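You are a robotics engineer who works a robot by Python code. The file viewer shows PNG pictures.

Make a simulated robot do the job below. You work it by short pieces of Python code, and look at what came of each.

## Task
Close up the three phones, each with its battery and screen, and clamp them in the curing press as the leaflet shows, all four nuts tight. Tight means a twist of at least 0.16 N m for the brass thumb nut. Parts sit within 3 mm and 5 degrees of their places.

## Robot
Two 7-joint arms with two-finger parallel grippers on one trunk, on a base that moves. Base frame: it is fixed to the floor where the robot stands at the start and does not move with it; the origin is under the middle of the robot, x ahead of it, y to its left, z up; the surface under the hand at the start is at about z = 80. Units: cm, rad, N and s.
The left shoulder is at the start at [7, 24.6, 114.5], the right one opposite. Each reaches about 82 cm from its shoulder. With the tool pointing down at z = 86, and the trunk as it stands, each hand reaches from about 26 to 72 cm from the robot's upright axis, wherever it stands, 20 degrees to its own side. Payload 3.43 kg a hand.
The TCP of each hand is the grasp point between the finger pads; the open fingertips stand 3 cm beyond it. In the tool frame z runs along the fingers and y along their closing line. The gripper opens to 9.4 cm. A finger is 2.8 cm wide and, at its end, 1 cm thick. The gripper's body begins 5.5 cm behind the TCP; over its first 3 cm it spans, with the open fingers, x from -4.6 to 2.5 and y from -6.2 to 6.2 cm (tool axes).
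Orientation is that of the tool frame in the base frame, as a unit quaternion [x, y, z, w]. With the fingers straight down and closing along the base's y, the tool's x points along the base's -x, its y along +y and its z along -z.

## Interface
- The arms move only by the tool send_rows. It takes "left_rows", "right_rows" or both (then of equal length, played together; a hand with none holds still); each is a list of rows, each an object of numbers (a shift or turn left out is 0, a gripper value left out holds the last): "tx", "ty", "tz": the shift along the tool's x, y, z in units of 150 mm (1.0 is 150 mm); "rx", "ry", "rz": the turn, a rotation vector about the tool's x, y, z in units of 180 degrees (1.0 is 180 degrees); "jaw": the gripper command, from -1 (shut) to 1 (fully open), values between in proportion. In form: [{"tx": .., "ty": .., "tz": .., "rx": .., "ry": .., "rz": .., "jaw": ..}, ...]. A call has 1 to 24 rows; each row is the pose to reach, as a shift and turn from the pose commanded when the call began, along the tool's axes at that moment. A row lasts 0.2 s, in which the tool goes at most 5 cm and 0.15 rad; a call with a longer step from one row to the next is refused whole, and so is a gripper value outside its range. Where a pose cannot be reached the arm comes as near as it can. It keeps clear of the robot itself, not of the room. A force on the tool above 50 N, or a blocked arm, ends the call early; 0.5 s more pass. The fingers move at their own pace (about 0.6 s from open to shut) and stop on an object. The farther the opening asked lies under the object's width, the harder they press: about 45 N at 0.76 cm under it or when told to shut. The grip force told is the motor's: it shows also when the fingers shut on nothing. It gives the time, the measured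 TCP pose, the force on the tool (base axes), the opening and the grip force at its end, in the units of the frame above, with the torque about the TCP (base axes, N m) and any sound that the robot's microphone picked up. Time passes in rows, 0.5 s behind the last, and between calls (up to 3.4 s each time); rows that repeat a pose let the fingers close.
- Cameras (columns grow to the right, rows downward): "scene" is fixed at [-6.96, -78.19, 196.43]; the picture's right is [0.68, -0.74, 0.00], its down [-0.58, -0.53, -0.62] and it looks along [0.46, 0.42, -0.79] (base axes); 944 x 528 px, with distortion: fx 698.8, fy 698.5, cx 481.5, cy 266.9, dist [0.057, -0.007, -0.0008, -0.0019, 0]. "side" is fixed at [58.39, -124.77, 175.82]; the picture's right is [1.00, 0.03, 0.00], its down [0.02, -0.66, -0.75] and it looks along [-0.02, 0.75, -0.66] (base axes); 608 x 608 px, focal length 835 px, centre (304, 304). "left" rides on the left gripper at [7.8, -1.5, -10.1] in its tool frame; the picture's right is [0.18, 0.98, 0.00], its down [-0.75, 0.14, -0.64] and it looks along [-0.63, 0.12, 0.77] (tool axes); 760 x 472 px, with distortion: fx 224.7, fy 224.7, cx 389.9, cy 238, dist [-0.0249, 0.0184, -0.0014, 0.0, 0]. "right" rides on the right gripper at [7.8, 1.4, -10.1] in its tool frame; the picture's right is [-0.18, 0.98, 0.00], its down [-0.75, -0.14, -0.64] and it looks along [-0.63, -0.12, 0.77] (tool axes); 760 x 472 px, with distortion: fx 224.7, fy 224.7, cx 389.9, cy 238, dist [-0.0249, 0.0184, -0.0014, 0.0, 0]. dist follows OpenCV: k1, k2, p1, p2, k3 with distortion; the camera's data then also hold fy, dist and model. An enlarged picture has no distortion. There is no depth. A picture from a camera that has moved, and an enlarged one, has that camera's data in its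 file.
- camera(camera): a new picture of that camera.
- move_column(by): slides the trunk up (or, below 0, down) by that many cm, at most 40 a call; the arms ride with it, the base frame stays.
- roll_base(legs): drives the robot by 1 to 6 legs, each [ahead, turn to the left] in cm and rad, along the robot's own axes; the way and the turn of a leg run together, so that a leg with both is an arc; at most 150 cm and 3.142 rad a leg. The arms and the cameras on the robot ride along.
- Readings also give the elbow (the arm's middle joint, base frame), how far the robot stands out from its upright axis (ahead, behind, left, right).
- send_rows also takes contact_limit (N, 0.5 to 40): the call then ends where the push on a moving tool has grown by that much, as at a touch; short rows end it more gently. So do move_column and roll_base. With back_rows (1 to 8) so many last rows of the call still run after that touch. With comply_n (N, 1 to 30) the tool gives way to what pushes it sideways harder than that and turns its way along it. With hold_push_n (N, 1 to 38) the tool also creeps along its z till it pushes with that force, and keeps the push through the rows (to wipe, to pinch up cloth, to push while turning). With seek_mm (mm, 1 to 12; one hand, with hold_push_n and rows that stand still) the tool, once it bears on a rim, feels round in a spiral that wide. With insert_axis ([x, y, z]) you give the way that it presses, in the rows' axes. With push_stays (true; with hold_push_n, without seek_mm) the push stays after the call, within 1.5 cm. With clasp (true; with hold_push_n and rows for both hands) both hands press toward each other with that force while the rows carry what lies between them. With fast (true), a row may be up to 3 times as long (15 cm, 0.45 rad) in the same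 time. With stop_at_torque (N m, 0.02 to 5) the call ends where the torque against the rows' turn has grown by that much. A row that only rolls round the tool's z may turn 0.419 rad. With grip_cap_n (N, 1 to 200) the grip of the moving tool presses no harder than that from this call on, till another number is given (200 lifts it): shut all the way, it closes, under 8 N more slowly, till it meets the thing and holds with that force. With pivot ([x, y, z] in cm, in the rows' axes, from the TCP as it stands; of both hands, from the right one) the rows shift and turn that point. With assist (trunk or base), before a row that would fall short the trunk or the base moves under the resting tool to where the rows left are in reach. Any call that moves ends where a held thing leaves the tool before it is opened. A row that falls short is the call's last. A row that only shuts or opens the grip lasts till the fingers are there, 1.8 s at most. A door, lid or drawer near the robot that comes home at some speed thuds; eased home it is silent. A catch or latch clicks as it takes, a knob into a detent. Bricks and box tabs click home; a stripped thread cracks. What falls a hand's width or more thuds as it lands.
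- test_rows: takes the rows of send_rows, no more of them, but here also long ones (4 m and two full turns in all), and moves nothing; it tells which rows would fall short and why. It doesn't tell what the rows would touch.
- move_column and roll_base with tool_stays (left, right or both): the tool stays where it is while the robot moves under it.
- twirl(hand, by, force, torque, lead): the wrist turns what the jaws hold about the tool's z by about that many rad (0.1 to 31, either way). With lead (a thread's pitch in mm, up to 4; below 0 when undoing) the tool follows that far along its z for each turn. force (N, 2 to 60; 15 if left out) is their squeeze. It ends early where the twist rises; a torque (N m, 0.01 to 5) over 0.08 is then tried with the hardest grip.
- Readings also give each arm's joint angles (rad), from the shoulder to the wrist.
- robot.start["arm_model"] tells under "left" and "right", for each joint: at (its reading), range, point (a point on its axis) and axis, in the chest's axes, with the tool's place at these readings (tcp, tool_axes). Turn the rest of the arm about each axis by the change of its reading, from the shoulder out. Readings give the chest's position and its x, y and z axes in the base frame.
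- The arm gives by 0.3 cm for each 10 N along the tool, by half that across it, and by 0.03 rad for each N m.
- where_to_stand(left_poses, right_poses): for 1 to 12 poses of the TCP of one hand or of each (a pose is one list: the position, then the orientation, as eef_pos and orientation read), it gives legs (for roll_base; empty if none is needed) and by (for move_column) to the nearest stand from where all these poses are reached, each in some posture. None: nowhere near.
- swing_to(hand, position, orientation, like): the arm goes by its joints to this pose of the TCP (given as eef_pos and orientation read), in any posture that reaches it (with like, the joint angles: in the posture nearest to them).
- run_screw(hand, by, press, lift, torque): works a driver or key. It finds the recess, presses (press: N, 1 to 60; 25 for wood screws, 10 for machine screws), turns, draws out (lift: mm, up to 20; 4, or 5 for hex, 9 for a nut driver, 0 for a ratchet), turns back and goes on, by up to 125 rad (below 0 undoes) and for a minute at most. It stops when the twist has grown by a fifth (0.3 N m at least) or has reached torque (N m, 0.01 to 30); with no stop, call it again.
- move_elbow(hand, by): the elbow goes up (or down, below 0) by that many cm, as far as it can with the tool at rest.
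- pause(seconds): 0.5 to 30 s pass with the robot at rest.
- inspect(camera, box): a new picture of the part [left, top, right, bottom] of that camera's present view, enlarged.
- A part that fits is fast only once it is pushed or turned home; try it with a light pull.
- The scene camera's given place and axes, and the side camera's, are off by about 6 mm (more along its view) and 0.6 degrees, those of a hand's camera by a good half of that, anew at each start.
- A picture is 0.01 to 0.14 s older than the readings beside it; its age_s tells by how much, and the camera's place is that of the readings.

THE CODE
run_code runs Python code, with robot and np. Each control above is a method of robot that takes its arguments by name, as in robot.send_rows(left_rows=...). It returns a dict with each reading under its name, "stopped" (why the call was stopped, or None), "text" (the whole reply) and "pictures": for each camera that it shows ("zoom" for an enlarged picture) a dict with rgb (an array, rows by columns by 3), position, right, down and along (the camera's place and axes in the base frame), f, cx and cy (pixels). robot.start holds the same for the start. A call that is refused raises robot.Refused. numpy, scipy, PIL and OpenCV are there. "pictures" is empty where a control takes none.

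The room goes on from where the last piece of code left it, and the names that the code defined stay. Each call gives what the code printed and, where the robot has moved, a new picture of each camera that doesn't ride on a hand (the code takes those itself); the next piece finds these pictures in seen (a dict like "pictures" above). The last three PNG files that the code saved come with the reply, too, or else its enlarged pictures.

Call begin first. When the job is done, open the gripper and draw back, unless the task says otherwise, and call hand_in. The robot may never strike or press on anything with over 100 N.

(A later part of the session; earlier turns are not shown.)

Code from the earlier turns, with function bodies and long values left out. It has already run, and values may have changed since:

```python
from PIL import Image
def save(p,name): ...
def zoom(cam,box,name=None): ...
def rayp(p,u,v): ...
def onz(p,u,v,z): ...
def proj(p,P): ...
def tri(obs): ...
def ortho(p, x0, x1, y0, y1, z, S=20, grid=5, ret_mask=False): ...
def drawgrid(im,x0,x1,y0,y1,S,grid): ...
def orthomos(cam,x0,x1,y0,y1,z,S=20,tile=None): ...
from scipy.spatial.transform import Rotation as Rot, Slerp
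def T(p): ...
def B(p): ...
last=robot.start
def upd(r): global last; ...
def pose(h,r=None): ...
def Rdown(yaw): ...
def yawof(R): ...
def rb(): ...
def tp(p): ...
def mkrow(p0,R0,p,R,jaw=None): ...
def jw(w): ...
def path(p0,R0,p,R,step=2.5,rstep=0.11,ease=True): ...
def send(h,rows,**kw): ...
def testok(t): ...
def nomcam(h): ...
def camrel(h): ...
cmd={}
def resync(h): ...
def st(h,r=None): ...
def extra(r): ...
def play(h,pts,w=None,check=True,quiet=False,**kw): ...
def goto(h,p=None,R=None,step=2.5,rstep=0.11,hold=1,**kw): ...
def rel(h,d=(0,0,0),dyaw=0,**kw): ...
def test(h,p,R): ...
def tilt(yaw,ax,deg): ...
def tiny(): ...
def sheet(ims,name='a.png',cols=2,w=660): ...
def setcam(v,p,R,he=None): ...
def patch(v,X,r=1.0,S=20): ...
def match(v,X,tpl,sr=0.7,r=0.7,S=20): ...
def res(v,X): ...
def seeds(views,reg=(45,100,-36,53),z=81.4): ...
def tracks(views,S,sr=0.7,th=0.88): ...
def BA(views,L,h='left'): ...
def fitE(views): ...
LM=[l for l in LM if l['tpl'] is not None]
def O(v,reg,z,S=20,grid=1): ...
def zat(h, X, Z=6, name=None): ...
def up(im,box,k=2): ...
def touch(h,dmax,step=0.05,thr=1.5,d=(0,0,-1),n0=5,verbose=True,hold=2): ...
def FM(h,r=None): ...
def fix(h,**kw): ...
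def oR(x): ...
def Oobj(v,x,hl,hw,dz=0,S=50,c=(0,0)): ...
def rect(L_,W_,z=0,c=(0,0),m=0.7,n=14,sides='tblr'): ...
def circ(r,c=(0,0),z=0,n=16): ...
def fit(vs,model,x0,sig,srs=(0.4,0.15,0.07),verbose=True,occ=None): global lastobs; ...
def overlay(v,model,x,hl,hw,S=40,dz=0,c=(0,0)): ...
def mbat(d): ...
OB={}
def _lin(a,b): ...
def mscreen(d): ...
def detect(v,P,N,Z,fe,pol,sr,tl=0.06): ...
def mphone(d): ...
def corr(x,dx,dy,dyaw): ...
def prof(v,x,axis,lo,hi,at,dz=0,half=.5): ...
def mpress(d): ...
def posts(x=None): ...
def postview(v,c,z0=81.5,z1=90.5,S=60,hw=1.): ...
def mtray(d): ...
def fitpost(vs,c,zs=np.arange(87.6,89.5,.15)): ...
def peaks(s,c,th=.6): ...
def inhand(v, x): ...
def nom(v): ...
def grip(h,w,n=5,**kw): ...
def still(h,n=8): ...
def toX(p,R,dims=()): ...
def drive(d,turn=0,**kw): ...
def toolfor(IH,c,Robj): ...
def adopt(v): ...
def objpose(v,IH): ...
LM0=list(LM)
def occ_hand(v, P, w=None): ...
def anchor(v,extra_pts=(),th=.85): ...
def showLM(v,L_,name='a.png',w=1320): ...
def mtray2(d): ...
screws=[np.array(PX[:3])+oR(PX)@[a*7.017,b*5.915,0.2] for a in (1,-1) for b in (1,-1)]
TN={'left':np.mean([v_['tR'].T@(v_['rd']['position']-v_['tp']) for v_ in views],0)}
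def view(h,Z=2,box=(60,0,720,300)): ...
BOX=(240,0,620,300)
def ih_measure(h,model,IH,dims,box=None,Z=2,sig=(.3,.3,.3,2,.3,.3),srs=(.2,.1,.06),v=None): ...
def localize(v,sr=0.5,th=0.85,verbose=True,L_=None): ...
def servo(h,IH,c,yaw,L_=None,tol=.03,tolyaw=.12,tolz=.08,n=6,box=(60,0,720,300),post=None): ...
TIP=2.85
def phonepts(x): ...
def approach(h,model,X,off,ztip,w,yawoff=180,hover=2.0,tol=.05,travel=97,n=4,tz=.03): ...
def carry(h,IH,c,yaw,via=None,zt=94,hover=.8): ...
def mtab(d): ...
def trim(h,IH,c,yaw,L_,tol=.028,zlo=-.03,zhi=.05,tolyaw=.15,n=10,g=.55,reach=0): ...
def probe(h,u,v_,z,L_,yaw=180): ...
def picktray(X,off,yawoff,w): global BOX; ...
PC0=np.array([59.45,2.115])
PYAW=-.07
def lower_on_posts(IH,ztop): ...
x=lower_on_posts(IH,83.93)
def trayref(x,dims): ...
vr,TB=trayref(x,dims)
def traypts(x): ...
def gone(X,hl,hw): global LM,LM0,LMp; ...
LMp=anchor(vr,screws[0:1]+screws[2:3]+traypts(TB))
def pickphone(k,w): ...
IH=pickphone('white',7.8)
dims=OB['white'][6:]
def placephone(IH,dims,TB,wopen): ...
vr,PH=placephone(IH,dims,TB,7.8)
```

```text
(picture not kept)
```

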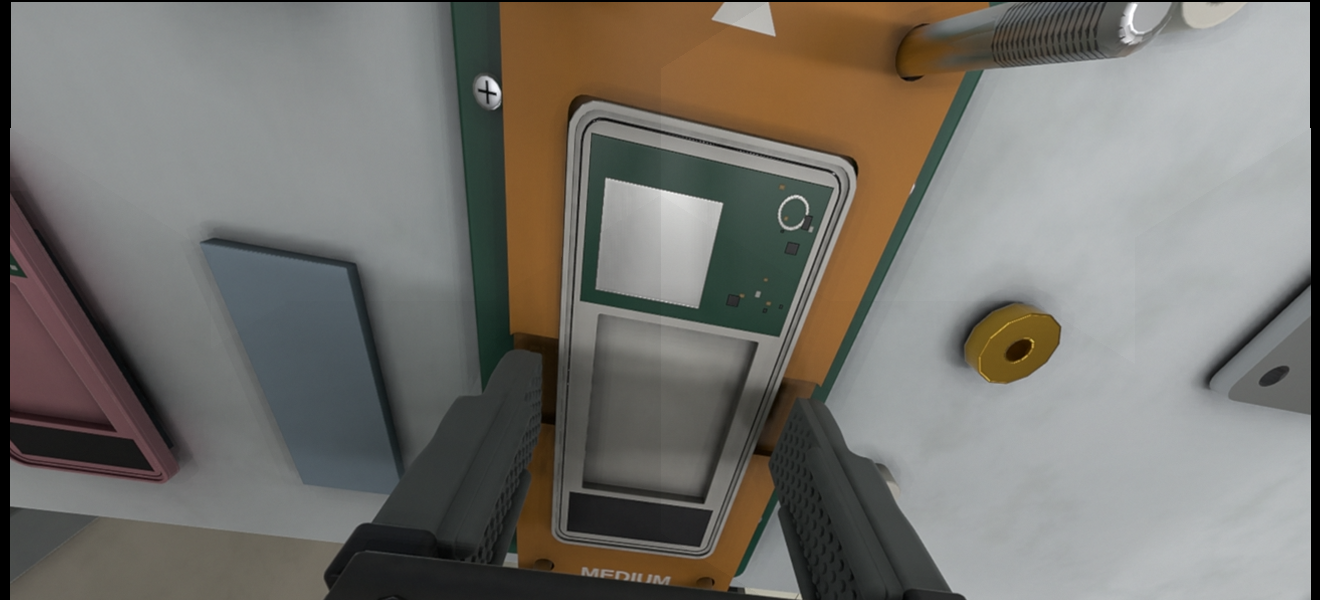

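```python
fixedpts=[onz(vr,203,242,80.77),onz(vr,356,263,80.77),onz(vr,304,484,80.77),onz(vr,1274,377,80.95),onz(vr,1020,350,81.46),onz(vr,1212,385,80.9),onz(vr,165,481,81.4)]
for X in fixedpts:
    t=patch(vr,X,.7)
    if t is not None: LM0.append(dict(X=X,tpl=t))
def phonepts(x):
    d=x[6:]; R=oR(x)
    return [x[:3]+R@[d[4]+a*d[2]/2,b*d[3]/2,0] for a in (1,-1) for b in (1,-1)]+[x[:3]+R@[d[4]+d[2]/2-.7,-d[3]/2+.8,0],x[:3]+R@[d[4]-d[2]/2+.8,-d[3]/2+1.2,0]]
gone(OB['b40'],3.9,2.8)
LMp=anchor(vr,screws[0:1]+traypts(TB)+phonepts(PH)); print(len(LMp))
def trim(h,IH,c,yaw,L_,tol=.028,zlo=-.03,zhi=.05,tolyaw=.15,n=12,g=.5,post=None):
    c=np.array(c,float); ok=False; rng=np.random.default_rng(int(last['time_s']))
    for i in range(n+1):
        v=view(h,2); assert localize(v,verbose=False,L_=L_) is not None
        x=objpose(v,IH); e=x[:3]-c; ey=(x[3]-yaw+180)%360-180; print('  err',e.round(3),'yaw %.2f'%ey,'tilt',x[4:6].round(2),'lm',v['nlm'],'Fz %.1f'%FM(h)[0][2])
        ok=abs(e[:2]).max()<tol and abs(ey)<tolyaw and zlo<e[2]<zhi
        if ok or i==n: break
        d=-e*np.where(abs(e)>.13,.9,g*rng.uniform(.4,1.2,3)); d[abs(e)<.012]=0
        p0,R0=cmd[h]; rv=np.zeros(3)
        if abs(ey)>tolyaw: rv[2]=-np.radians(ey)*.6
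        for k in (0,1):
            if abs(x[4+k])>.5: rv+=-oR(x)[:,k]*np.radians(x[4+k])*.6
        R=Rot.from_rotvec(rv).as_matrix()@R0
        goto(h,p0+R0@IH[0]+d-R@IH[0],R,step=.5,hold=3,quiet=True,check=False)
    return ok,v
def pickbat(k,w):
    v,x=approach('left',mbat,OB[k],(0,0),-.24,w,travel=95,tol=.08,tz=.04)
    I=inhand(v,x); print(I[0].round(3)); grip('left',0,n=8,grip_cap_n=12)
    rel('left',(0,0,1.2),step=.4,quiet=True,hold=3)
    I,v,x=ih_measure('left',mbat,I,x[6:],sig=(.3,.3,.3,2,.15,.15)); save(v,'a.png'); return I
goto('left',[59.45,2.1,96],180,step=2,quiet=True)
IH=pickbat('b40',5.6); dims=OB['b40'][6:]
```

```text
26
[71.162 14.571 81.26  -0.083 -0.001  0.002  6.695  4.693  0.262] n 51 inl 1.00 med 0.35
  off [-0.01  -0.055 -1.966] yaw -0.02 z 81.26 tilt [-0.12 -0.02]
  off [ 0.014 -0.045 -0.584] yaw -0.05 z 81.28 tilt [-0.12 -0.02]
  off [ 0.002 -0.042 -0.042] yaw -0.06 z 81.23 tilt [-0.12 -0.03]
  off [-0.008 -0.033 -0.01 ] yaw -0.01 z 81.24 tilt [-0.13 -0.04]
l t497 cmd [71.18 14.5  83.86] err [-0.05  0.12  0.05] yaw 179.95 tilt [-0.11 -0.01] F [ 0.2 -0.7  0. ] M [ 0.   -0.02 -0.03] w 5.69 g 0.1 elb [ 46.  31. 118.] q [1.79 0.72 0.92 1.52 1.43 1.27 0.34] 
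[-0.002  0.031  2.62 ]
l t500 cmd [71.18 14.5  83.86] err [-0.04  0.09  0.03] yaw 179.95 tilt [-0.11 -0.01] F [0.2 0.3 0.3] M [ 0.07 -0.02 -0.05] w 4.74 g 11.1 elb [ 46.  31. 118.] q [1.79 0.72 0.92 1.52 1.43 1.27 0.34] 
  inhand [-0.023  0.004  2.617] change deg [ 0.   -0.12 -0.08] n 48
at 502 s; pictures: scene, side, z.png, a.png
```

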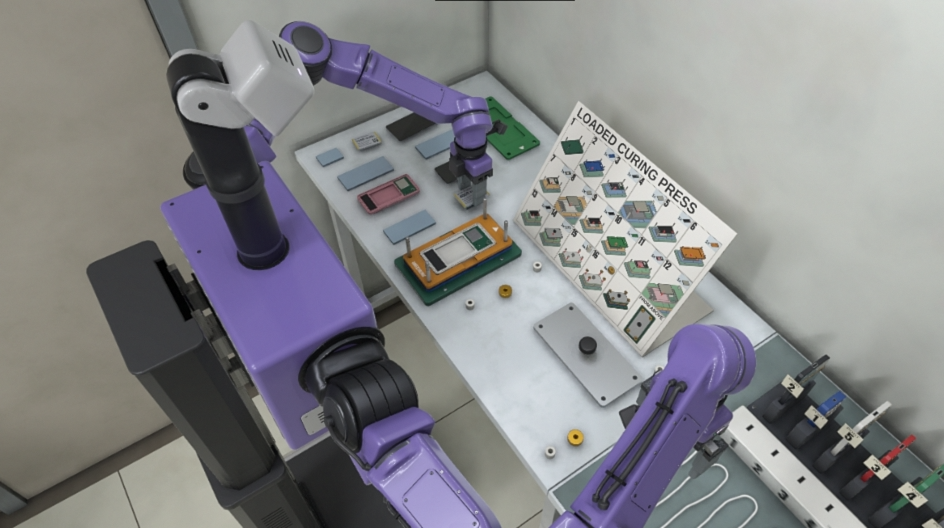

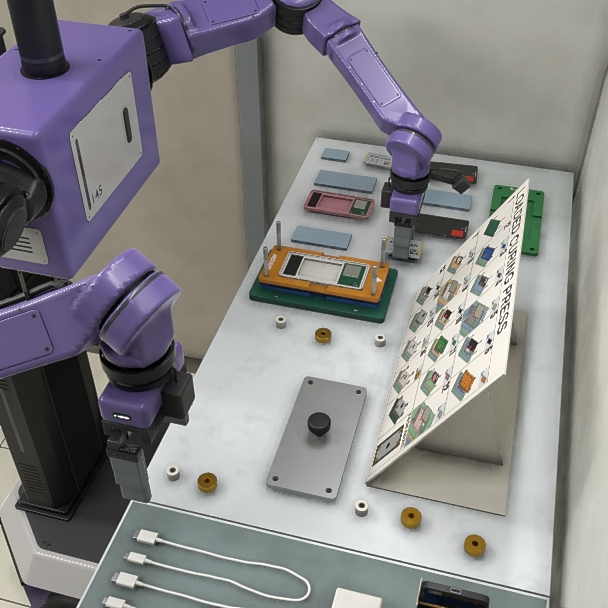

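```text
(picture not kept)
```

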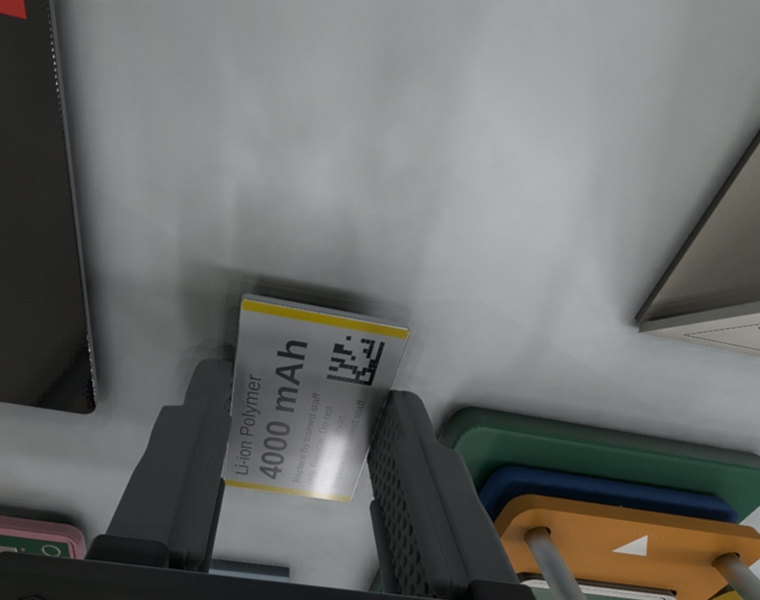

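```python
def placebat(IH,dims,PH,wopen,via=None):
    bay=PH[:3]+oR(PH)@[-.8,0,0]; c=bay+[0,0,.24+TIP-IH[0][2]]
    carry('left',IH,c,PH[3],via=via)
    v=view('left',2); localize(v,L_=LMp); IH,v,x=ih_measure('left',mbat,IH,dims,v=v,sig=(.3,.3,.3,2,.1,.1)); adopt(v)
    goto('left',*toolfor(IH,c+[0,0,.05],PH[3]),step=.3,hold=3,quiet=True)
    ok,v=trim('left',IH,c,PH[3],LMp,tol=.03,zlo=-.07,zhi=.05,tolyaw=.35); assert ok
    grip('left',wopen,quiet=True); rel('left',(0,0,1.0),step=.4,hold=3,quiet=True); rel('left',(.8,0,0),hold=3,quiet=True,w=8)
    vr=view('left',2); localize(vr,L_=LMp); adopt(vr)
    xb=fit([vr],mbat,np.r_[bay,PH[3],0,0,dims],[.3,.3,.3,2,2,2,0,0,0],srs=(.25,.12,.07),occ=occ_hand); print((xb[:3]-bay).round(3))
    PH2=fit([vr],mphone,PH,[1,1,.3,3,.2,.2]+[0]*11,srs=(.1,.06),occ=occ_hand)
    s=zoom('side',[272,228,373,329]); sheet([vr['rgb'][:,380:1000],s['rgb']],w=560); return vr,PH2
vr,PH=placebat(IH,dims,PH,5.25)
```

```text
l t508 cmd [58.66  2.01 88.01] err [ 0.02  0.08 -0.16] yaw 179.61 tilt [ 0.47 -0.06] F [ 0.5 -0.5 -0.2] M [ 0.01  0.02 -0.01] w 4.74 g 11.0 elb [ 47.  30. 122.] q [1.93 0.66 0.96 2.04 1.3  1.3  0.9 ] 
loc n 16 med px 0.08 dp [-0.027  0.054 -0.082] drot [0.04 0.01 0.04]
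  inhand [-0.021  0.006  2.606] change deg [-0.01 -0.04 -0.04] n 48
  err [-0.047  0.065  0.045] yaw -0.09 tilt [ 0.31 -0.06] lm 18 Fz -0.5
  err [-0.048  0.064  0.047] yaw -0.10 tilt [ 0.3  -0.03] lm 18 Fz -0.4
  err [-0.05   0.061  0.043] yaw -0.10 tilt [ 0.31 -0.05] lm 18 Fz -0.2
  err [-0.047  0.067  0.048] yaw -0.10 tilt [ 0.29 -0.03] lm 18 Fz -0.7
  err [ 0.047 -0.002  0.016] yaw -0.09 tilt [ 0.31 -0.04] lm 17 Fz -0.5
  err [ 0.005 -0.1   -0.018] yaw -0.08 tilt [ 0.31 -0.06] lm 19 Fz -0.5
  err [-0.013  0.026 -0.046] yaw -0.11 tilt [ 0.3  -0.04] lm 19 Fz -0.3
loc n 20 med px 0.13 dp [-0.027  0.     0.011] drot [0.22 0.01 0.08]
[58.627  2.047 84.123 -0.381 -0.046  0.081  6.695  4.693  0.262] n 52 inl 1.00 med 0.34
[-0.011  0.042  0.001]
[59.434  2.006 84.12  -0.211  0.095 -0.058 14.237  6.415  3.867  5.976  4.868  6.914  4.913 -0.802  2.287  5.801 -5.665] n 124 inl 0.96 med 0.23
at 520 s; pictures: scene, side, z.png, a.png
```

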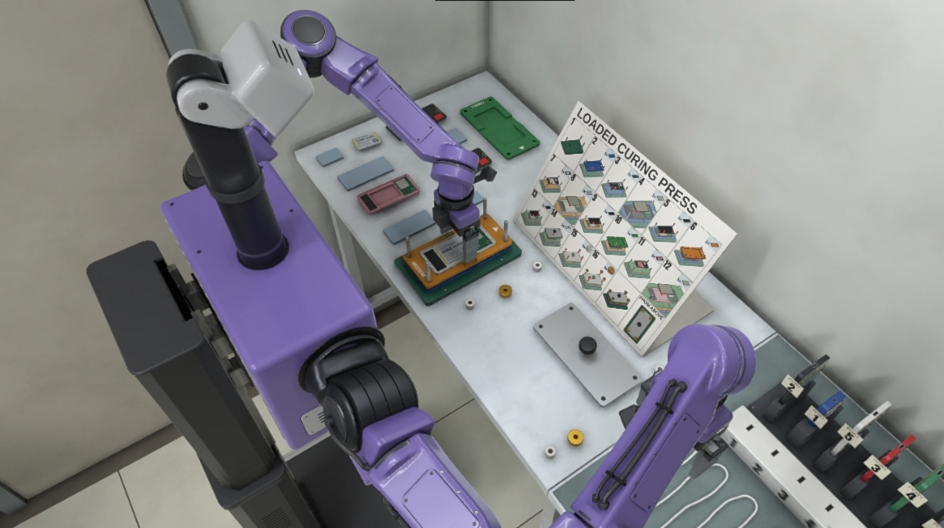

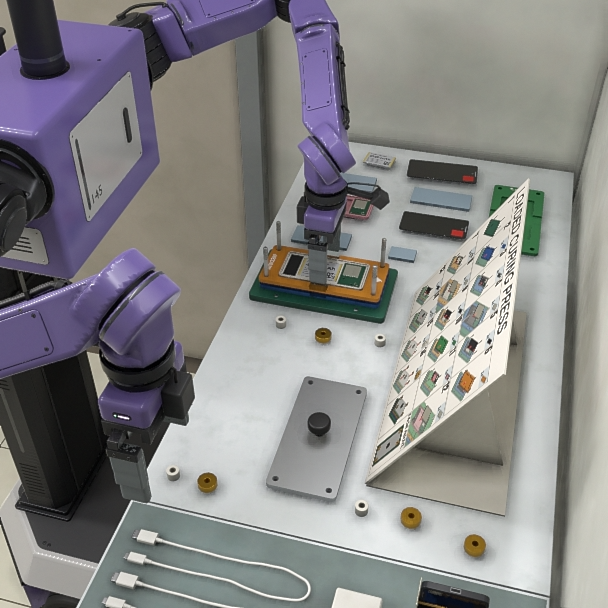

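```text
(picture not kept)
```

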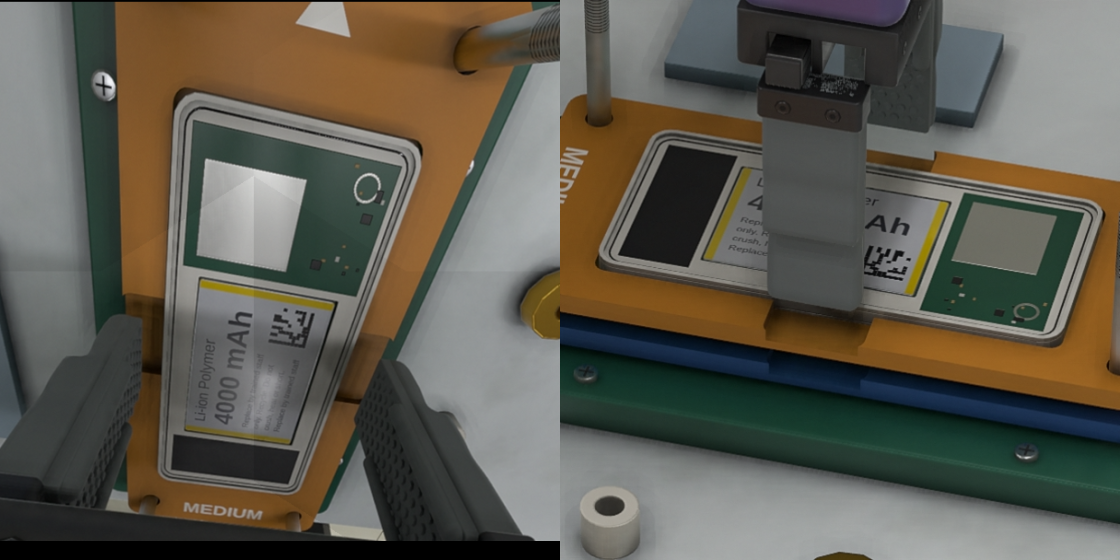

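```python
gone(OB['sM'],7.8,3.8)
LMp=anchor(vr,screws[0:1]+traypts(TB)); print(len(LMp))
def pickscreen(k,w):
    v,x=approach('left',mscreen,OB[k],(0,0),-.2,w,travel=94,tol=.08,tz=.04)
    I=inhand(v,x); print(I[0].round(3)); grip('left',0,n=8,grip_cap_n=12)
    rel('left',(0,0,1.2),step=.3,quiet=True,hold=3)
    I,v,x=ih_measure('left',mscreen,I,x[6:],Z=3,box=(262,0,515,290),sig=(.3,.3,.3,2,.1,.1))
    L_,W_=x[6:8]/2
    print(peaks(*prof(v,x,0,-L_-.4,-L_+.3,0),2),'|',peaks(*prof(v,x,0,L_-.3,L_+.4,0),2),'|',peaks(*prof(v,x,1,W_-.3,W_+.3,4),2),'|',peaks(*prof(v,x,1,-W_-.3,-W_+.3,3),2))
    Image.fromarray(overlay(v,mscreen,x,8.2,4.6,55).transpose(1,0,2)).save('a.png'); return I
OB['sM']=np.array([74.31,44.04,81.07,3.865,0,0,14.42,6.6,1.745,1.345])
goto('left',[59.5,2.2,96],180,step=2,quiet=True); goto('left',[66,22,96],180,quiet=True)
IH=pickscreen('sM',7.4); dims=OB['sM'][6:]
```

```text
21
[74.428 43.792 81.378  3.751  0.     0.005 14.42   6.6    1.745  1.345] n 64 inl 0.77 med 0.70
  off [ 0.118 -0.248 -1.692] yaw -0.32 z 81.38 tilt [-0.32 -0.28]
  off [ 0.007 -0.01  -0.552] yaw 0.16 z 81.43 tilt [0.07 0.11]
  off [-0.098  0.04   0.011] yaw 0.20 z 81.44 tilt [0.07 0.05]
  off [-0.01   0.028 -0.036] yaw -0.29 z 81.40 tilt [-0.27 -0.33]
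l t532 cmd [74.38 43.81 84.08] err [-0.12  0.11 -0.28] yaw -175.90 tilt [-0.29 -0.39] F [-0.1 -0.   0. ] M [0.04 0.01 0.02] w 7.47 g 0.0 elb [ 44.  34. 114.] q [ 1.64  0.85  0.87  0.75  1.71  1.4  -0.56] 
[ 0.006 -0.043  2.686]
l t535 cmd [74.38 43.81 84.08] err [-0.09  0.12 -0.31] yaw -175.90 tilt [ 0.17 -0.32] F [-0.  -0.4  1. ] M [-0.03 -0.06  0.03] w 6.58 g 8.1 elb [ 44.  34. 114.] q [ 1.64  0.86  0.87  0.76  1.71  1.39 -0.55] 
  inhand [-0.01   0.013  2.631] change deg [-0.01 -0.13 -0.21] n 40
-7.23:-11 | 6.93:19 6.99:-4 7.20:-14 7.23:17 7.26:-15 7.30:4 7.37:4 7.44:7 | 3.29:7 3.54:3 | -3.45:-2 -3.29:-24
at 537 s; pictures: scene, side, z.png, a.png
```

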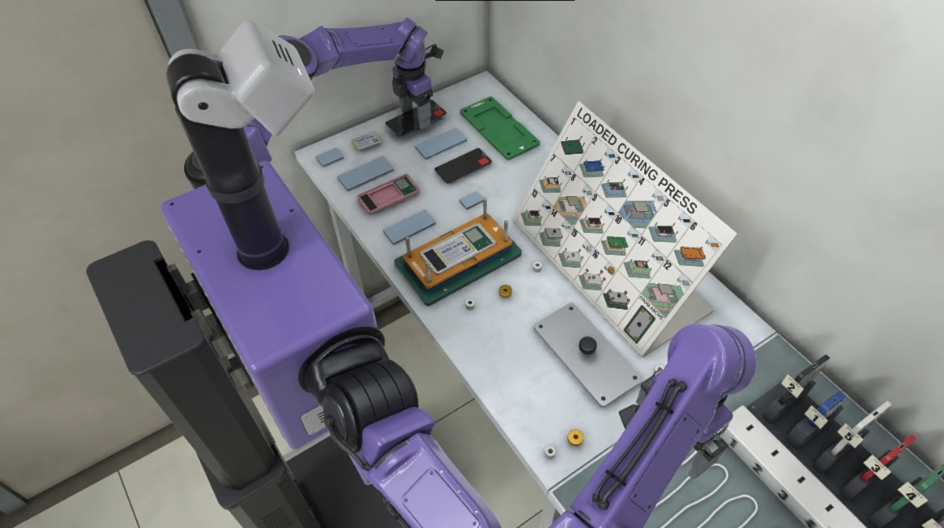

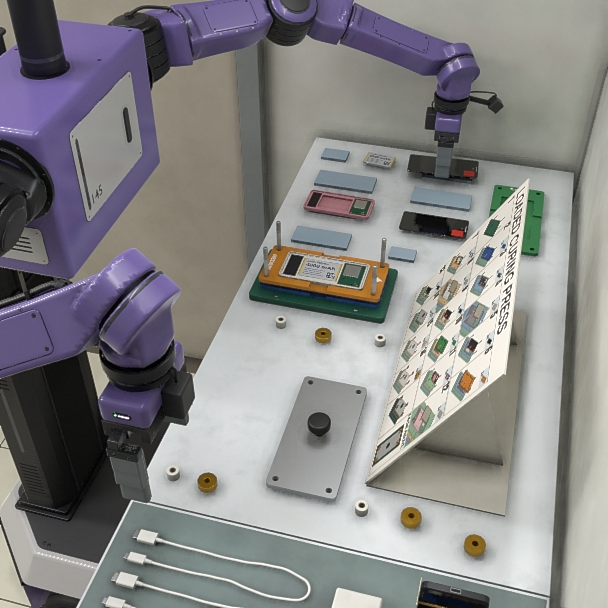

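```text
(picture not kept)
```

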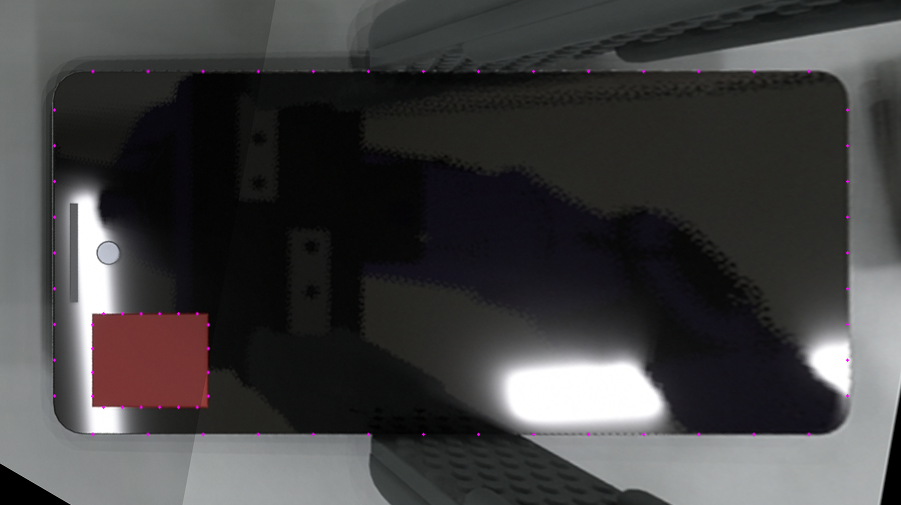

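```python
def placescreen(IH,dims,PH,wopen,via):
    c=PH[:3]+[0,0,.22+TIP-IH[0][2]]
    carry('left',IH,c,PH[3],via=via)
    v=view('left',2); localize(v,L_=LMp); adopt(v)
    x=fit([v],mtab,np.r_[objpose(v,IH),dims],[.2,.2,0,0,0,0,0,0,0,0],srs=(.15,.07),verbose=False); d=x[:3]-objpose(v,IH)[:3]; print('tab check',d.round(3)); assert abs(d).max()<.035
    goto('left',*toolfor(IH,c+[0,0,.07],PH[3]),step=.3,hold=3,quiet=True)
    ok,v=trim('left',IH,c,PH[3],LMp,tol=.03,zlo=-.06,zhi=.05,tolyaw=.17,n=14); assert ok
    grip('left',wopen,quiet=True); rel('left',(0,0,1.0),step=.4,hold=3,quiet=True); grip('left',9.4,quiet=True)
    vr=view('left',2); localize(vr,L_=LMp); adopt(vr)
    s=zoom('side',[272,228,373,329]); sheet([vr['rgb'][:,380:1000],s['rgb']],w=560); return vr
vr=placescreen(IH,dims,PH,7.1,(66,20))
```

```text
l t547 cmd [59.45  2.03 87.99] err [-0.11  0.12 -0.58] yaw 179.95 tilt [ 0.01 -0.11] F [-0.4 -0.1  0.1] M [-0.02  0.01 -0.01] w 6.58 g 8.7 elb [ 47.  30. 121.] q [1.92 0.64 0.95 2.   1.32 1.29 0.89] 
loc n 12 med px 0.14 dp [-0.178  0.043 -0.43 ] drot [ 0.07 -0.06  0.02]
tab check [ 0.02  -0.001  0.   ]
  err [0.033 0.071 0.092] yaw 0.08 tilt [-0.08  0.08] lm 14 Fz -0.2
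  err [ 0.004 -0.014 -0.034] yaw 0.11 tilt [-0.03  0.08] lm 14 Fz 0.2
loc n 19 med px 0.04 dp [ 0.014  0.032 -0.068] drot [ 0.16 -0.01 -0.04]
at 554 s; pictures: scene, side, z.png, a.png
```

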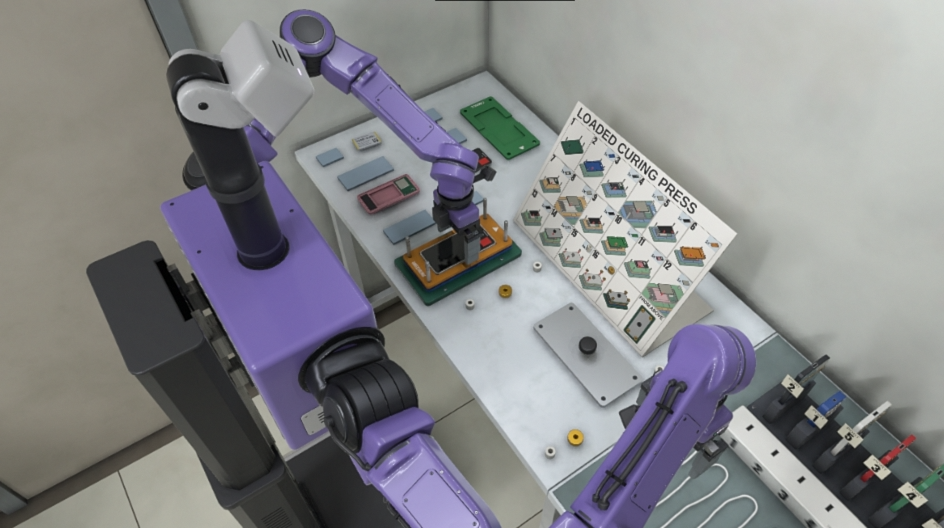

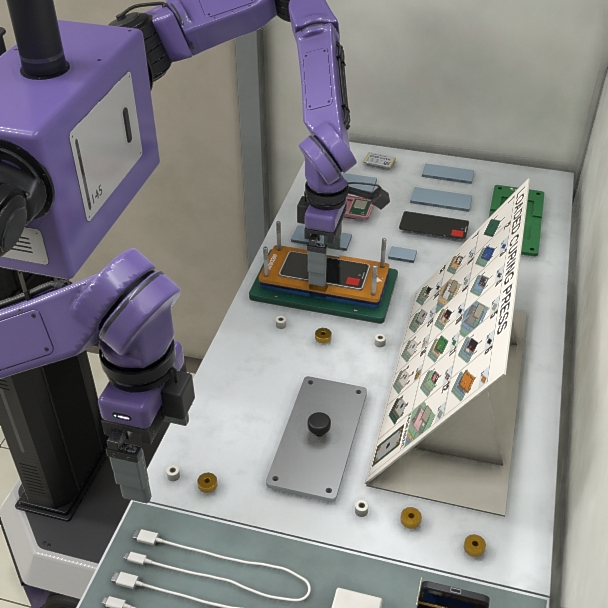

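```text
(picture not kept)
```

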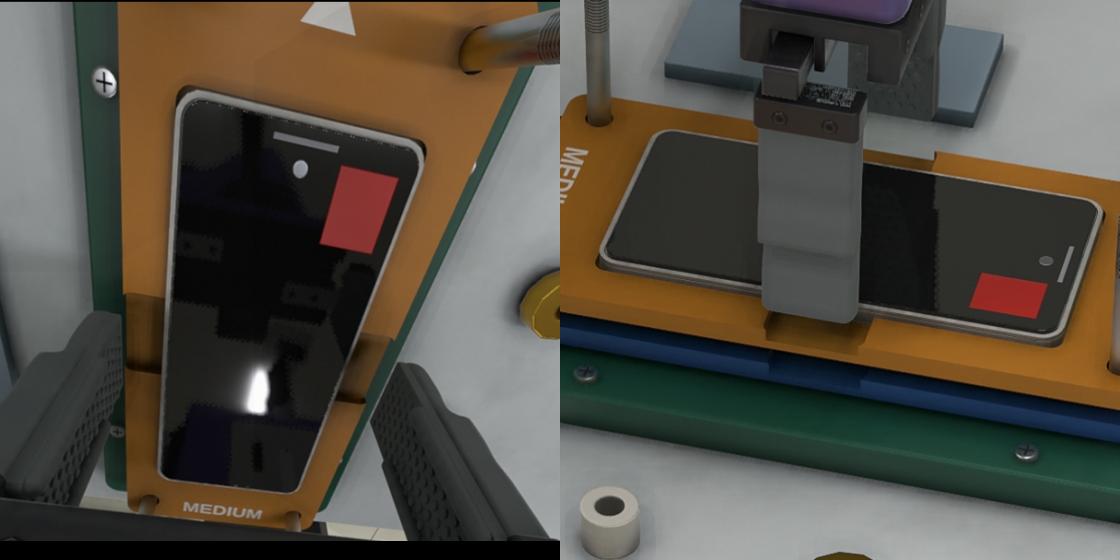

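```python
for a,b in ((3,-2),(-4.5,2)):
    print(probe('left',PH[0]+a,PH[1]+b,PH[2]+.3,LMp)-PH[2])
def rsync(h):
    # position from readings (tool and hand camera), keep commanded rotation
    c=tp(robot.camera(camera=h)['pictures'][h]); p,R=pose(h)
    cmd[h]=((p+c['position']-R@TN[h])/2,cmd[h][1])
def carry(h,IH,c,yaw,via=None,zt=94,hover=.8):
    p=cmd[h][0]; goto(h,[p[0],p[1],max(p[2],zt+IH[0][2])],step=2,quiet=True)
    if via is not None: goto(h,*toolfor(IH,[via[0],via[1],zt],yaw),quiet=True)
    goto(h,*toolfor(IH,[c[0],c[1],zt],yaw),quiet=True); rsync(h)
    goto(h,*toolfor(IH,[c[0],c[1],c[2]+hover],yaw),step=1.5,hold=2)
goto('left',[57,2.1,98],180,step=2,quiet=True); goto('left',[66,22,97],135,quiet=True,w=2.9)
drive(11)
goto('left',[80,26,95],90,quiet=True); rsync('left')
print(test('left',[94.5,28,84],90)); print(test('left',[86.2,28,84],90))
```

```text
probe 62.4 0.0 True F 2.9 z 84.423 lm 13
0.3026509763032692
probe 54.9 4.0 True F 2.9 z 84.409 lm 8
0.2883163540095097
None
robot [ 27.11 -10.75] hd -0.4 chest z 114.53 [59.0, 27.2, 56.3, 59.6]
every row is in reach
every row is in reach
at 585 s; pictures: scene, side, z.png
```

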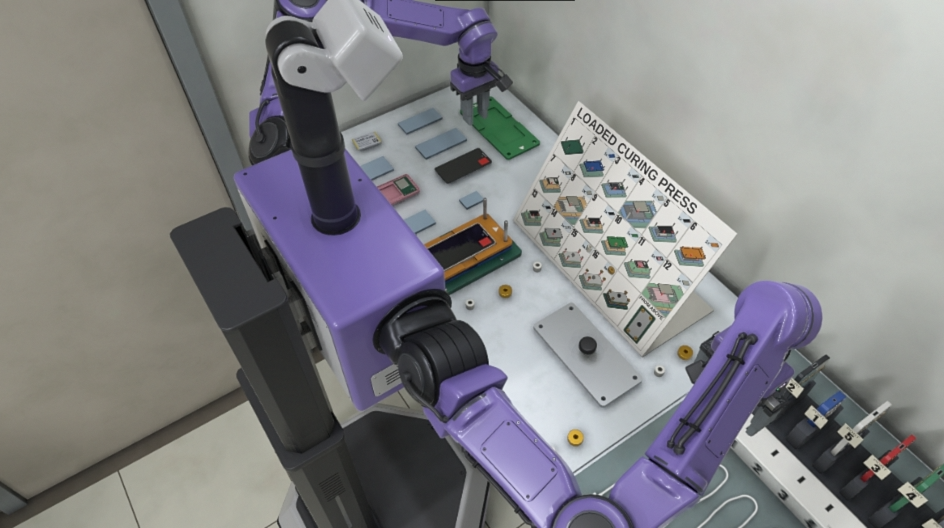

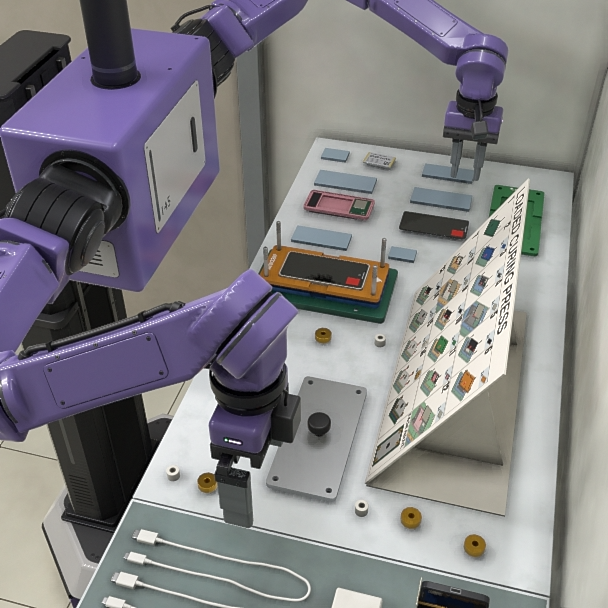

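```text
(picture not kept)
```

```python
def picktray(X,off,yawoff,w,box,tbox):
    global BOX
    BOX=box
    v,x=approach('left',mtray,X,off,-.25,w,yawoff=yawoff,travel=93,n=2,tol=.08,tz=.08)
    hit,lg=touch('left',.5,0.04,1.3); assert hit
    rel('left',(0,0,.11),quiet=True,hold=3); print(FM('left'))
    v=view('left',2,BOX); x=fit([v],mtray,x,[1,1,.3,3,.05,.05]+[0]*6,srs=(.2,.1,.07),occ=occ_hand); I=inhand(v,x); print(I[0].round(3))
    grip('left',0,n=6,grip_cap_n=200)
    rel('left',(0,0,.8),step=.15,quiet=True); print(still('left'))
    I,v,x=ih_measure('left',mtray,I,X[6:],box=tbox,Z=3,sig=(.3,.3,.3,2,1,1))
    BOX=(240,0,620,300); sheet([v['rgb']],cols=1,w=900); return I
TBOX=(30,0,500,290)
TF='green'; IH=picktray(OB['green'],(3.0,-4.12),180,2.9,(90,0,470,300),TBOX); dims=OB['green'][6:]
```

```text
[ 90.359  31.098  81.106 -89.991  -0.003  -0.005  21.2    10.     13.31    6.487   0.45    0.385] n 97 inl 0.94 med 0.25
  off [ 0.019  0.02  -2.003] yaw 0.07 z 81.11 tilt [0.31 0.25]
  off [-0.001 -0.039 -0.604] yaw 0.04 z 81.10 tilt [-0.09 -0.14]
  off [-0.012 -0.027  0.001] yaw 0.05 z 81.10 tilt [-0.08 -0.18]
l t591 cmd [86.24 28.06 83.7 ] err [-0.08  0.04 -0.  ] yaw 89.85 tilt [-0.14 -0.18] F [ 0.3 -0.4  0.5] M [ 0.02 -0.01  0.01] w 2.89 g 0.0 elb [ 56.  33. 117.] q [ 1.78  0.78  0.82  1.18  1.62  1.29 -1.68] 
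F0 [-0.02  0.34 -0.09] [-0.005  0.019 -0.05 ]
[[83.66 -0.25 -0.46 -0.08 -0.01  0.01  0.04]
 [83.62  0.31  0.02 -0.03  0.01  0.03  0.05]
 [83.58  0.18 -0.43  0.   -0.02 -0.    0.04]
 [83.54  0.35 -0.56  0.03 -0.01 -0.02  0.04]
 [83.5   0.11 -0.17  1.14  0.05 -0.05  0.06]
 [83.46 -0.06  0.37  1.52  0.02 -0.05  0.03]]
(array([-0.13615093,  0.22441685,  0.62      ]), array([ 0.01205815, -0.00738925,  0.01      ]))
[ 90.345  31.017  81.134 -90.078  -0.02   -0.016  21.2    10.     13.31    6.487   0.45    0.385] n 90 inl 0.92 med 0.25
[-2.973 -4.103  2.425]
l t599 cmd [86.24 28.06 83.57] err [ 0.02 -0.11  0.13] yaw 90.01 tilt [-0.14 -0.18] F [ 0.7 -0.5  1.1] M [0.01 0.02 0.01] w 1.68 g 44.7 elb [ 56.  33. 117.] q [ 1.77  0.78  0.83  1.18  1.62  1.28 -1.68] 
(array([-0.02955698, -0.04823261, -1.54      ]), array([-0.04317782,  0.05133883, -0.02      ]))
  inhand [-2.98  -4.118  2.417] change deg [ 0.    0.04 -0.02] n 79
at 602 s; pictures: scene, side, z.png, a.png
```

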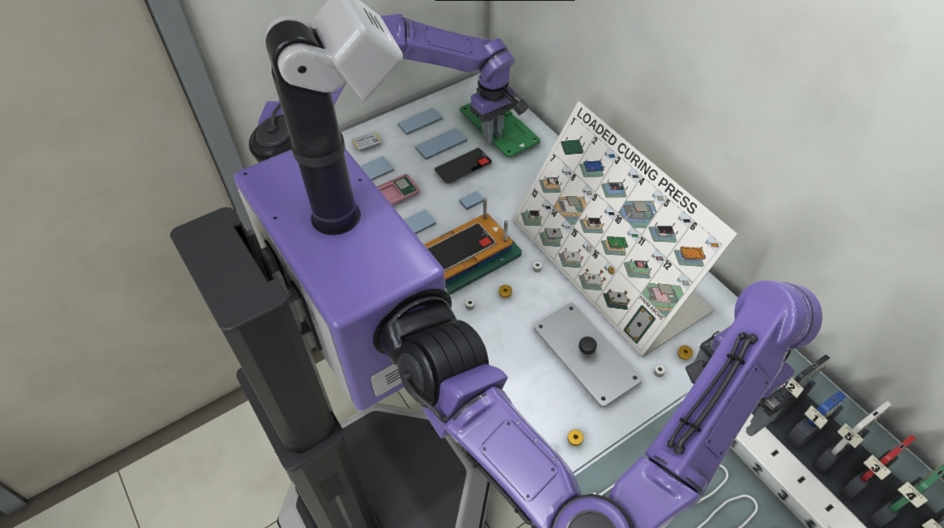

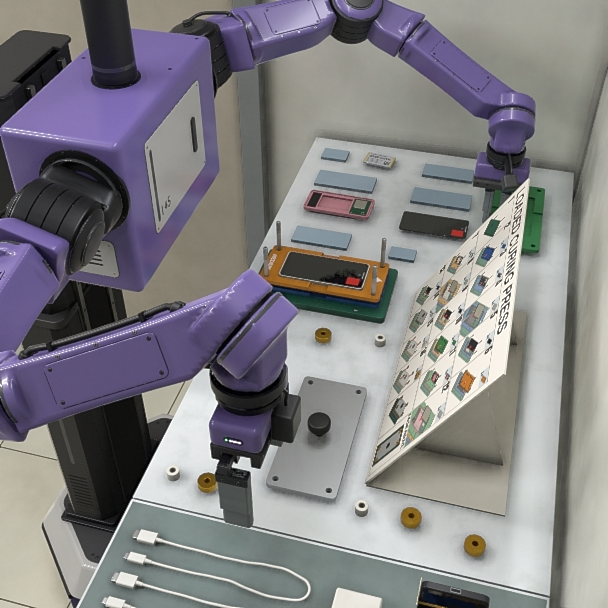

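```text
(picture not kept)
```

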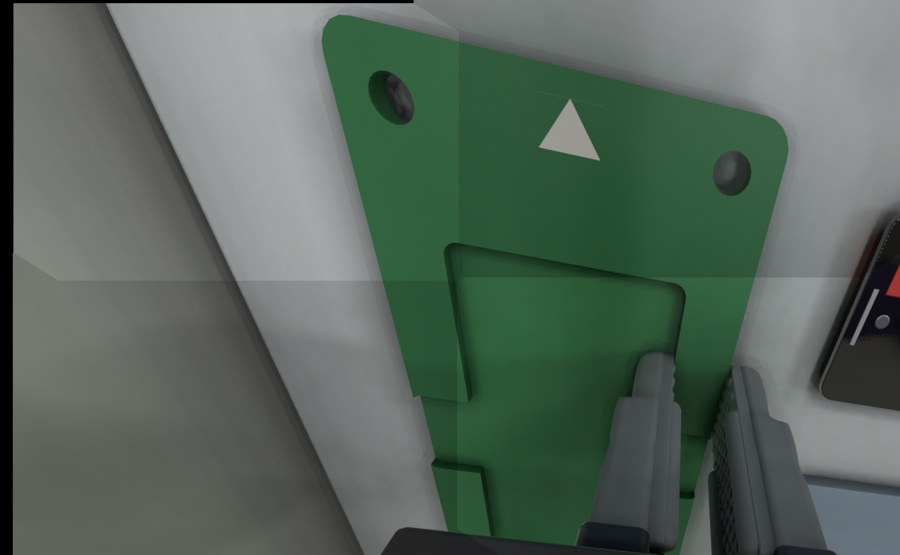

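```python
gone(np.array([90.34,31.08,81,-90,0,0]),11,5.5)
rel('left',(0,0,3),step=1,quiet=True); rel('left',(-4,0,10),step=2,quiet=True)
goto('left',*toolfor(IH,[79,24,95],-90),quiet=True)
drive(-11)
for c,yw in (([64,16,95],-45),([*PC0,94.5],PYAW)):
    goto('left',*toolfor(IH,c,yw),rstep=.1,quiet=True)
rsync('left')
goto('left',*toolfor(IH,[*PC0,92.0],PYAW),step=1,hold=3)
IH,v,x=ih_measure('left',mtray,IH,dims,box=TBOX,Z=3,sig=(.3,.3,.3,2,.5,.5))
v=view('left',2); localize(v); print(objpose(v,IH).round(3)); showLM(v,LM0)
```

```text
None
robot [ 15.82 -10.62] hd -0.4 chest z 114.62 [52.8, 27.2, 56.8, 59.6]
l t616 cmd [62.42 -2.01 94.43] err [-0.04  0.13 -0.05] yaw 179.72 tilt [ 0.27 -0.32] F [-0.2  0.6 -1. ] M [-0.1  -0.07  0.01] w 1.68 g 45.0 elb [ 48.  26. 124.] q [2.01 0.52 1.05 1.85 1.47 1.42 0.77] 
  inhand [-2.975 -4.117  2.415] change deg [-0.06 -0.03  0.01] n 79
loc n 19 med px 0.18 dp [-0.052 -0.056 -0.038] drot [ 0.05  0.05 -0.02]
[59.42   2.062 91.951 -0.28  -0.221 -0.013]
at 616 s; pictures: scene, side, z.png, a.png
```

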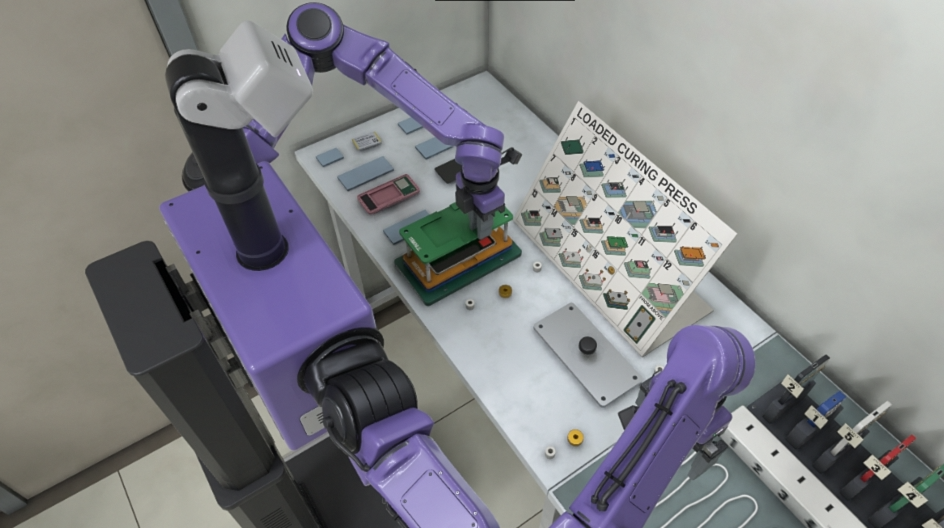

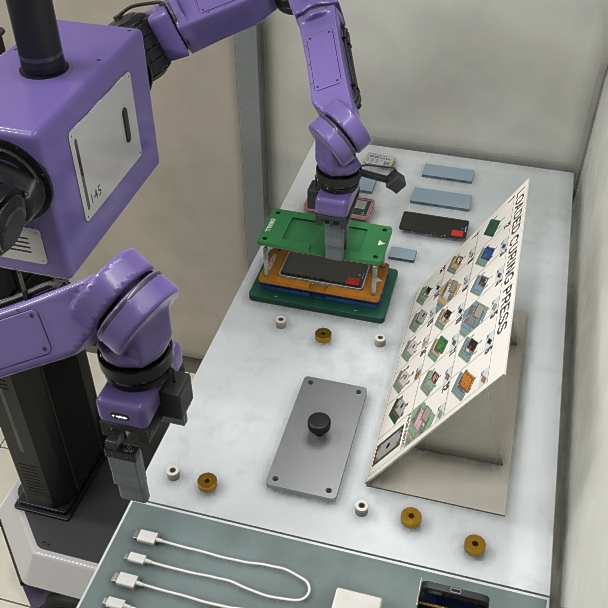

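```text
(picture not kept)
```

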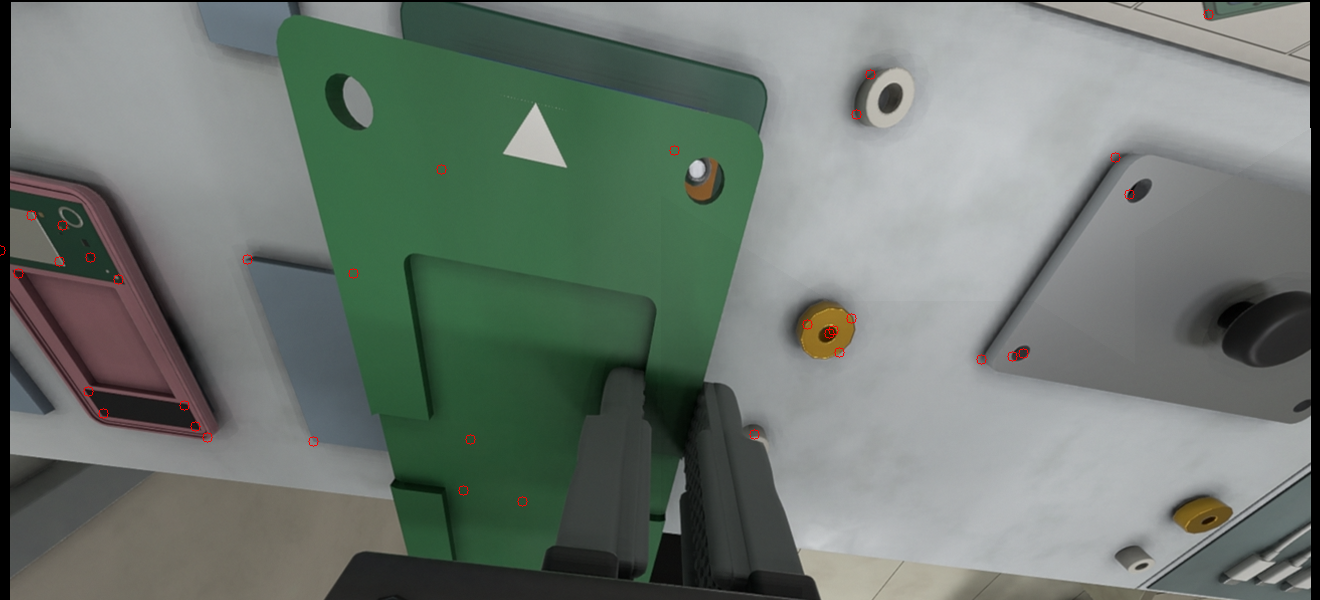

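```python
rel('left',(0.02,0.04,-.6),step=.5,hold=3,quiet=True)
ok,v=trim('left',IH,[*PC0,91.35],PYAW,LM0,tol=.05,zlo=-.1,zhi=.15,tolyaw=.3,n=6); adopt(v); goto('left',cmd['left'][0],cmd['left'][1],quiet=True)
x=lower_on_posts(IH,85.47)
assert abs(x[2]-85.47)<.15
grip('left',2.6,quiet=True); rel('left',(0,0,1),step=.4,quiet=True); rel('left',(0,0,1.2),quiet=True)
LMp=LM0
vr,TB=trayref(x,dims); save(vr,'a.png')
```

```text
err [0.055 0.003 0.015] yaw -0.20 tilt [-0.21 -0.06] lm 17 Fz -1.6
  err [ 0.062 -0.008  0.015] yaw -0.21 tilt [-0.21 -0.02] lm 18 Fz -1.4
  err [-0.054 -0.047 -0.048] yaw -0.21 tilt [-0.21 -0.04] lm 18 Fz -1.8
  err [ 0.035  0.031 -0.007] yaw -0.19 tilt [-0.23 -0.02] lm 18 Fz -1.6
False [0.42 0.46 0.47]
False [0.43 0.38 0.52] [88.33  0.39  0.    0.34  0.    0.    0.01]
F0 [ 0.17  0.02 -1.37] [-0.041  0.     0.04 ]
[[88.03 -0.2   0.01  0.32 -0.01 -0.02 -0.04]
 [87.97 -0.52 -0.21 -0.01 -0.04 -0.03 -0.05]
 [87.91 -0.38 -0.15 -0.58 -0.02 -0.06 -0.04]
 [87.85 -0.62  0.36 -0.27 -0.01 -0.04 -0.05]
 [87.79 -0.33 -0.03  0.92  0.05 -0.01 -0.06]
 [87.73  0.07  0.3   3.36  0.12  0.01 -0.05]]
loc n 13 med px 0.26 dp [ 0.011 -0.047  0.142] drot [ 0.02 -0.01  0.1 ]
[59.488  2.104 85.457 -0.208 -0.051  0.064]
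l t656 cmd [59.45  2.11 89.46] err [-0.1  -0.06 -0.02] yaw -179.83 tilt [ 0.14 -0.21] F [-0.   0.2 -0.2] M [ 0.03 -0.    0.02] w 9.38 g 0.1 elb [ 47.  30. 123.] q [1.98 0.65 0.96 2.01 1.36 1.31 0.87] 
loc n 13 med px 0.27 dp [-0.069 -0.069  0.066] drot [0.06 0.01 0.01]
[59.479  2.087 85.423 -0.287  0.017 -0.02  21.2   10.    13.31   6.487  0.45   0.385] n 97 inl 0.94 med 0.45
at 656 s; pictures: scene, side, z.png, b.png, a.png
```

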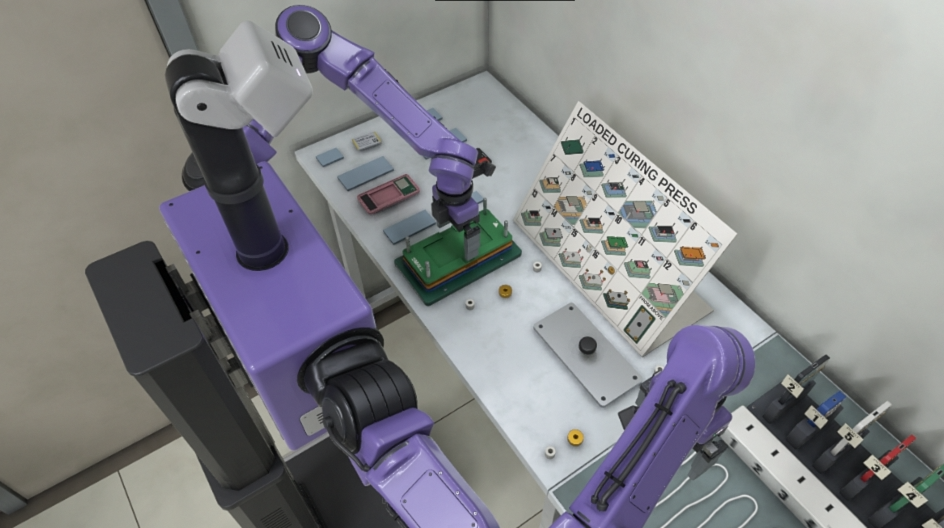

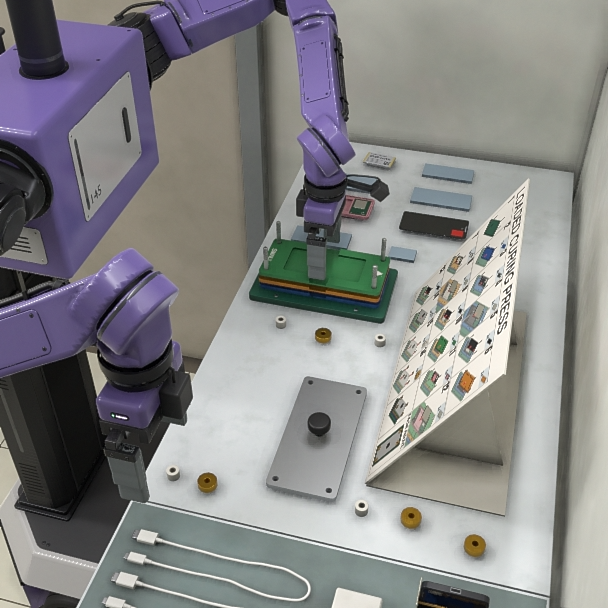

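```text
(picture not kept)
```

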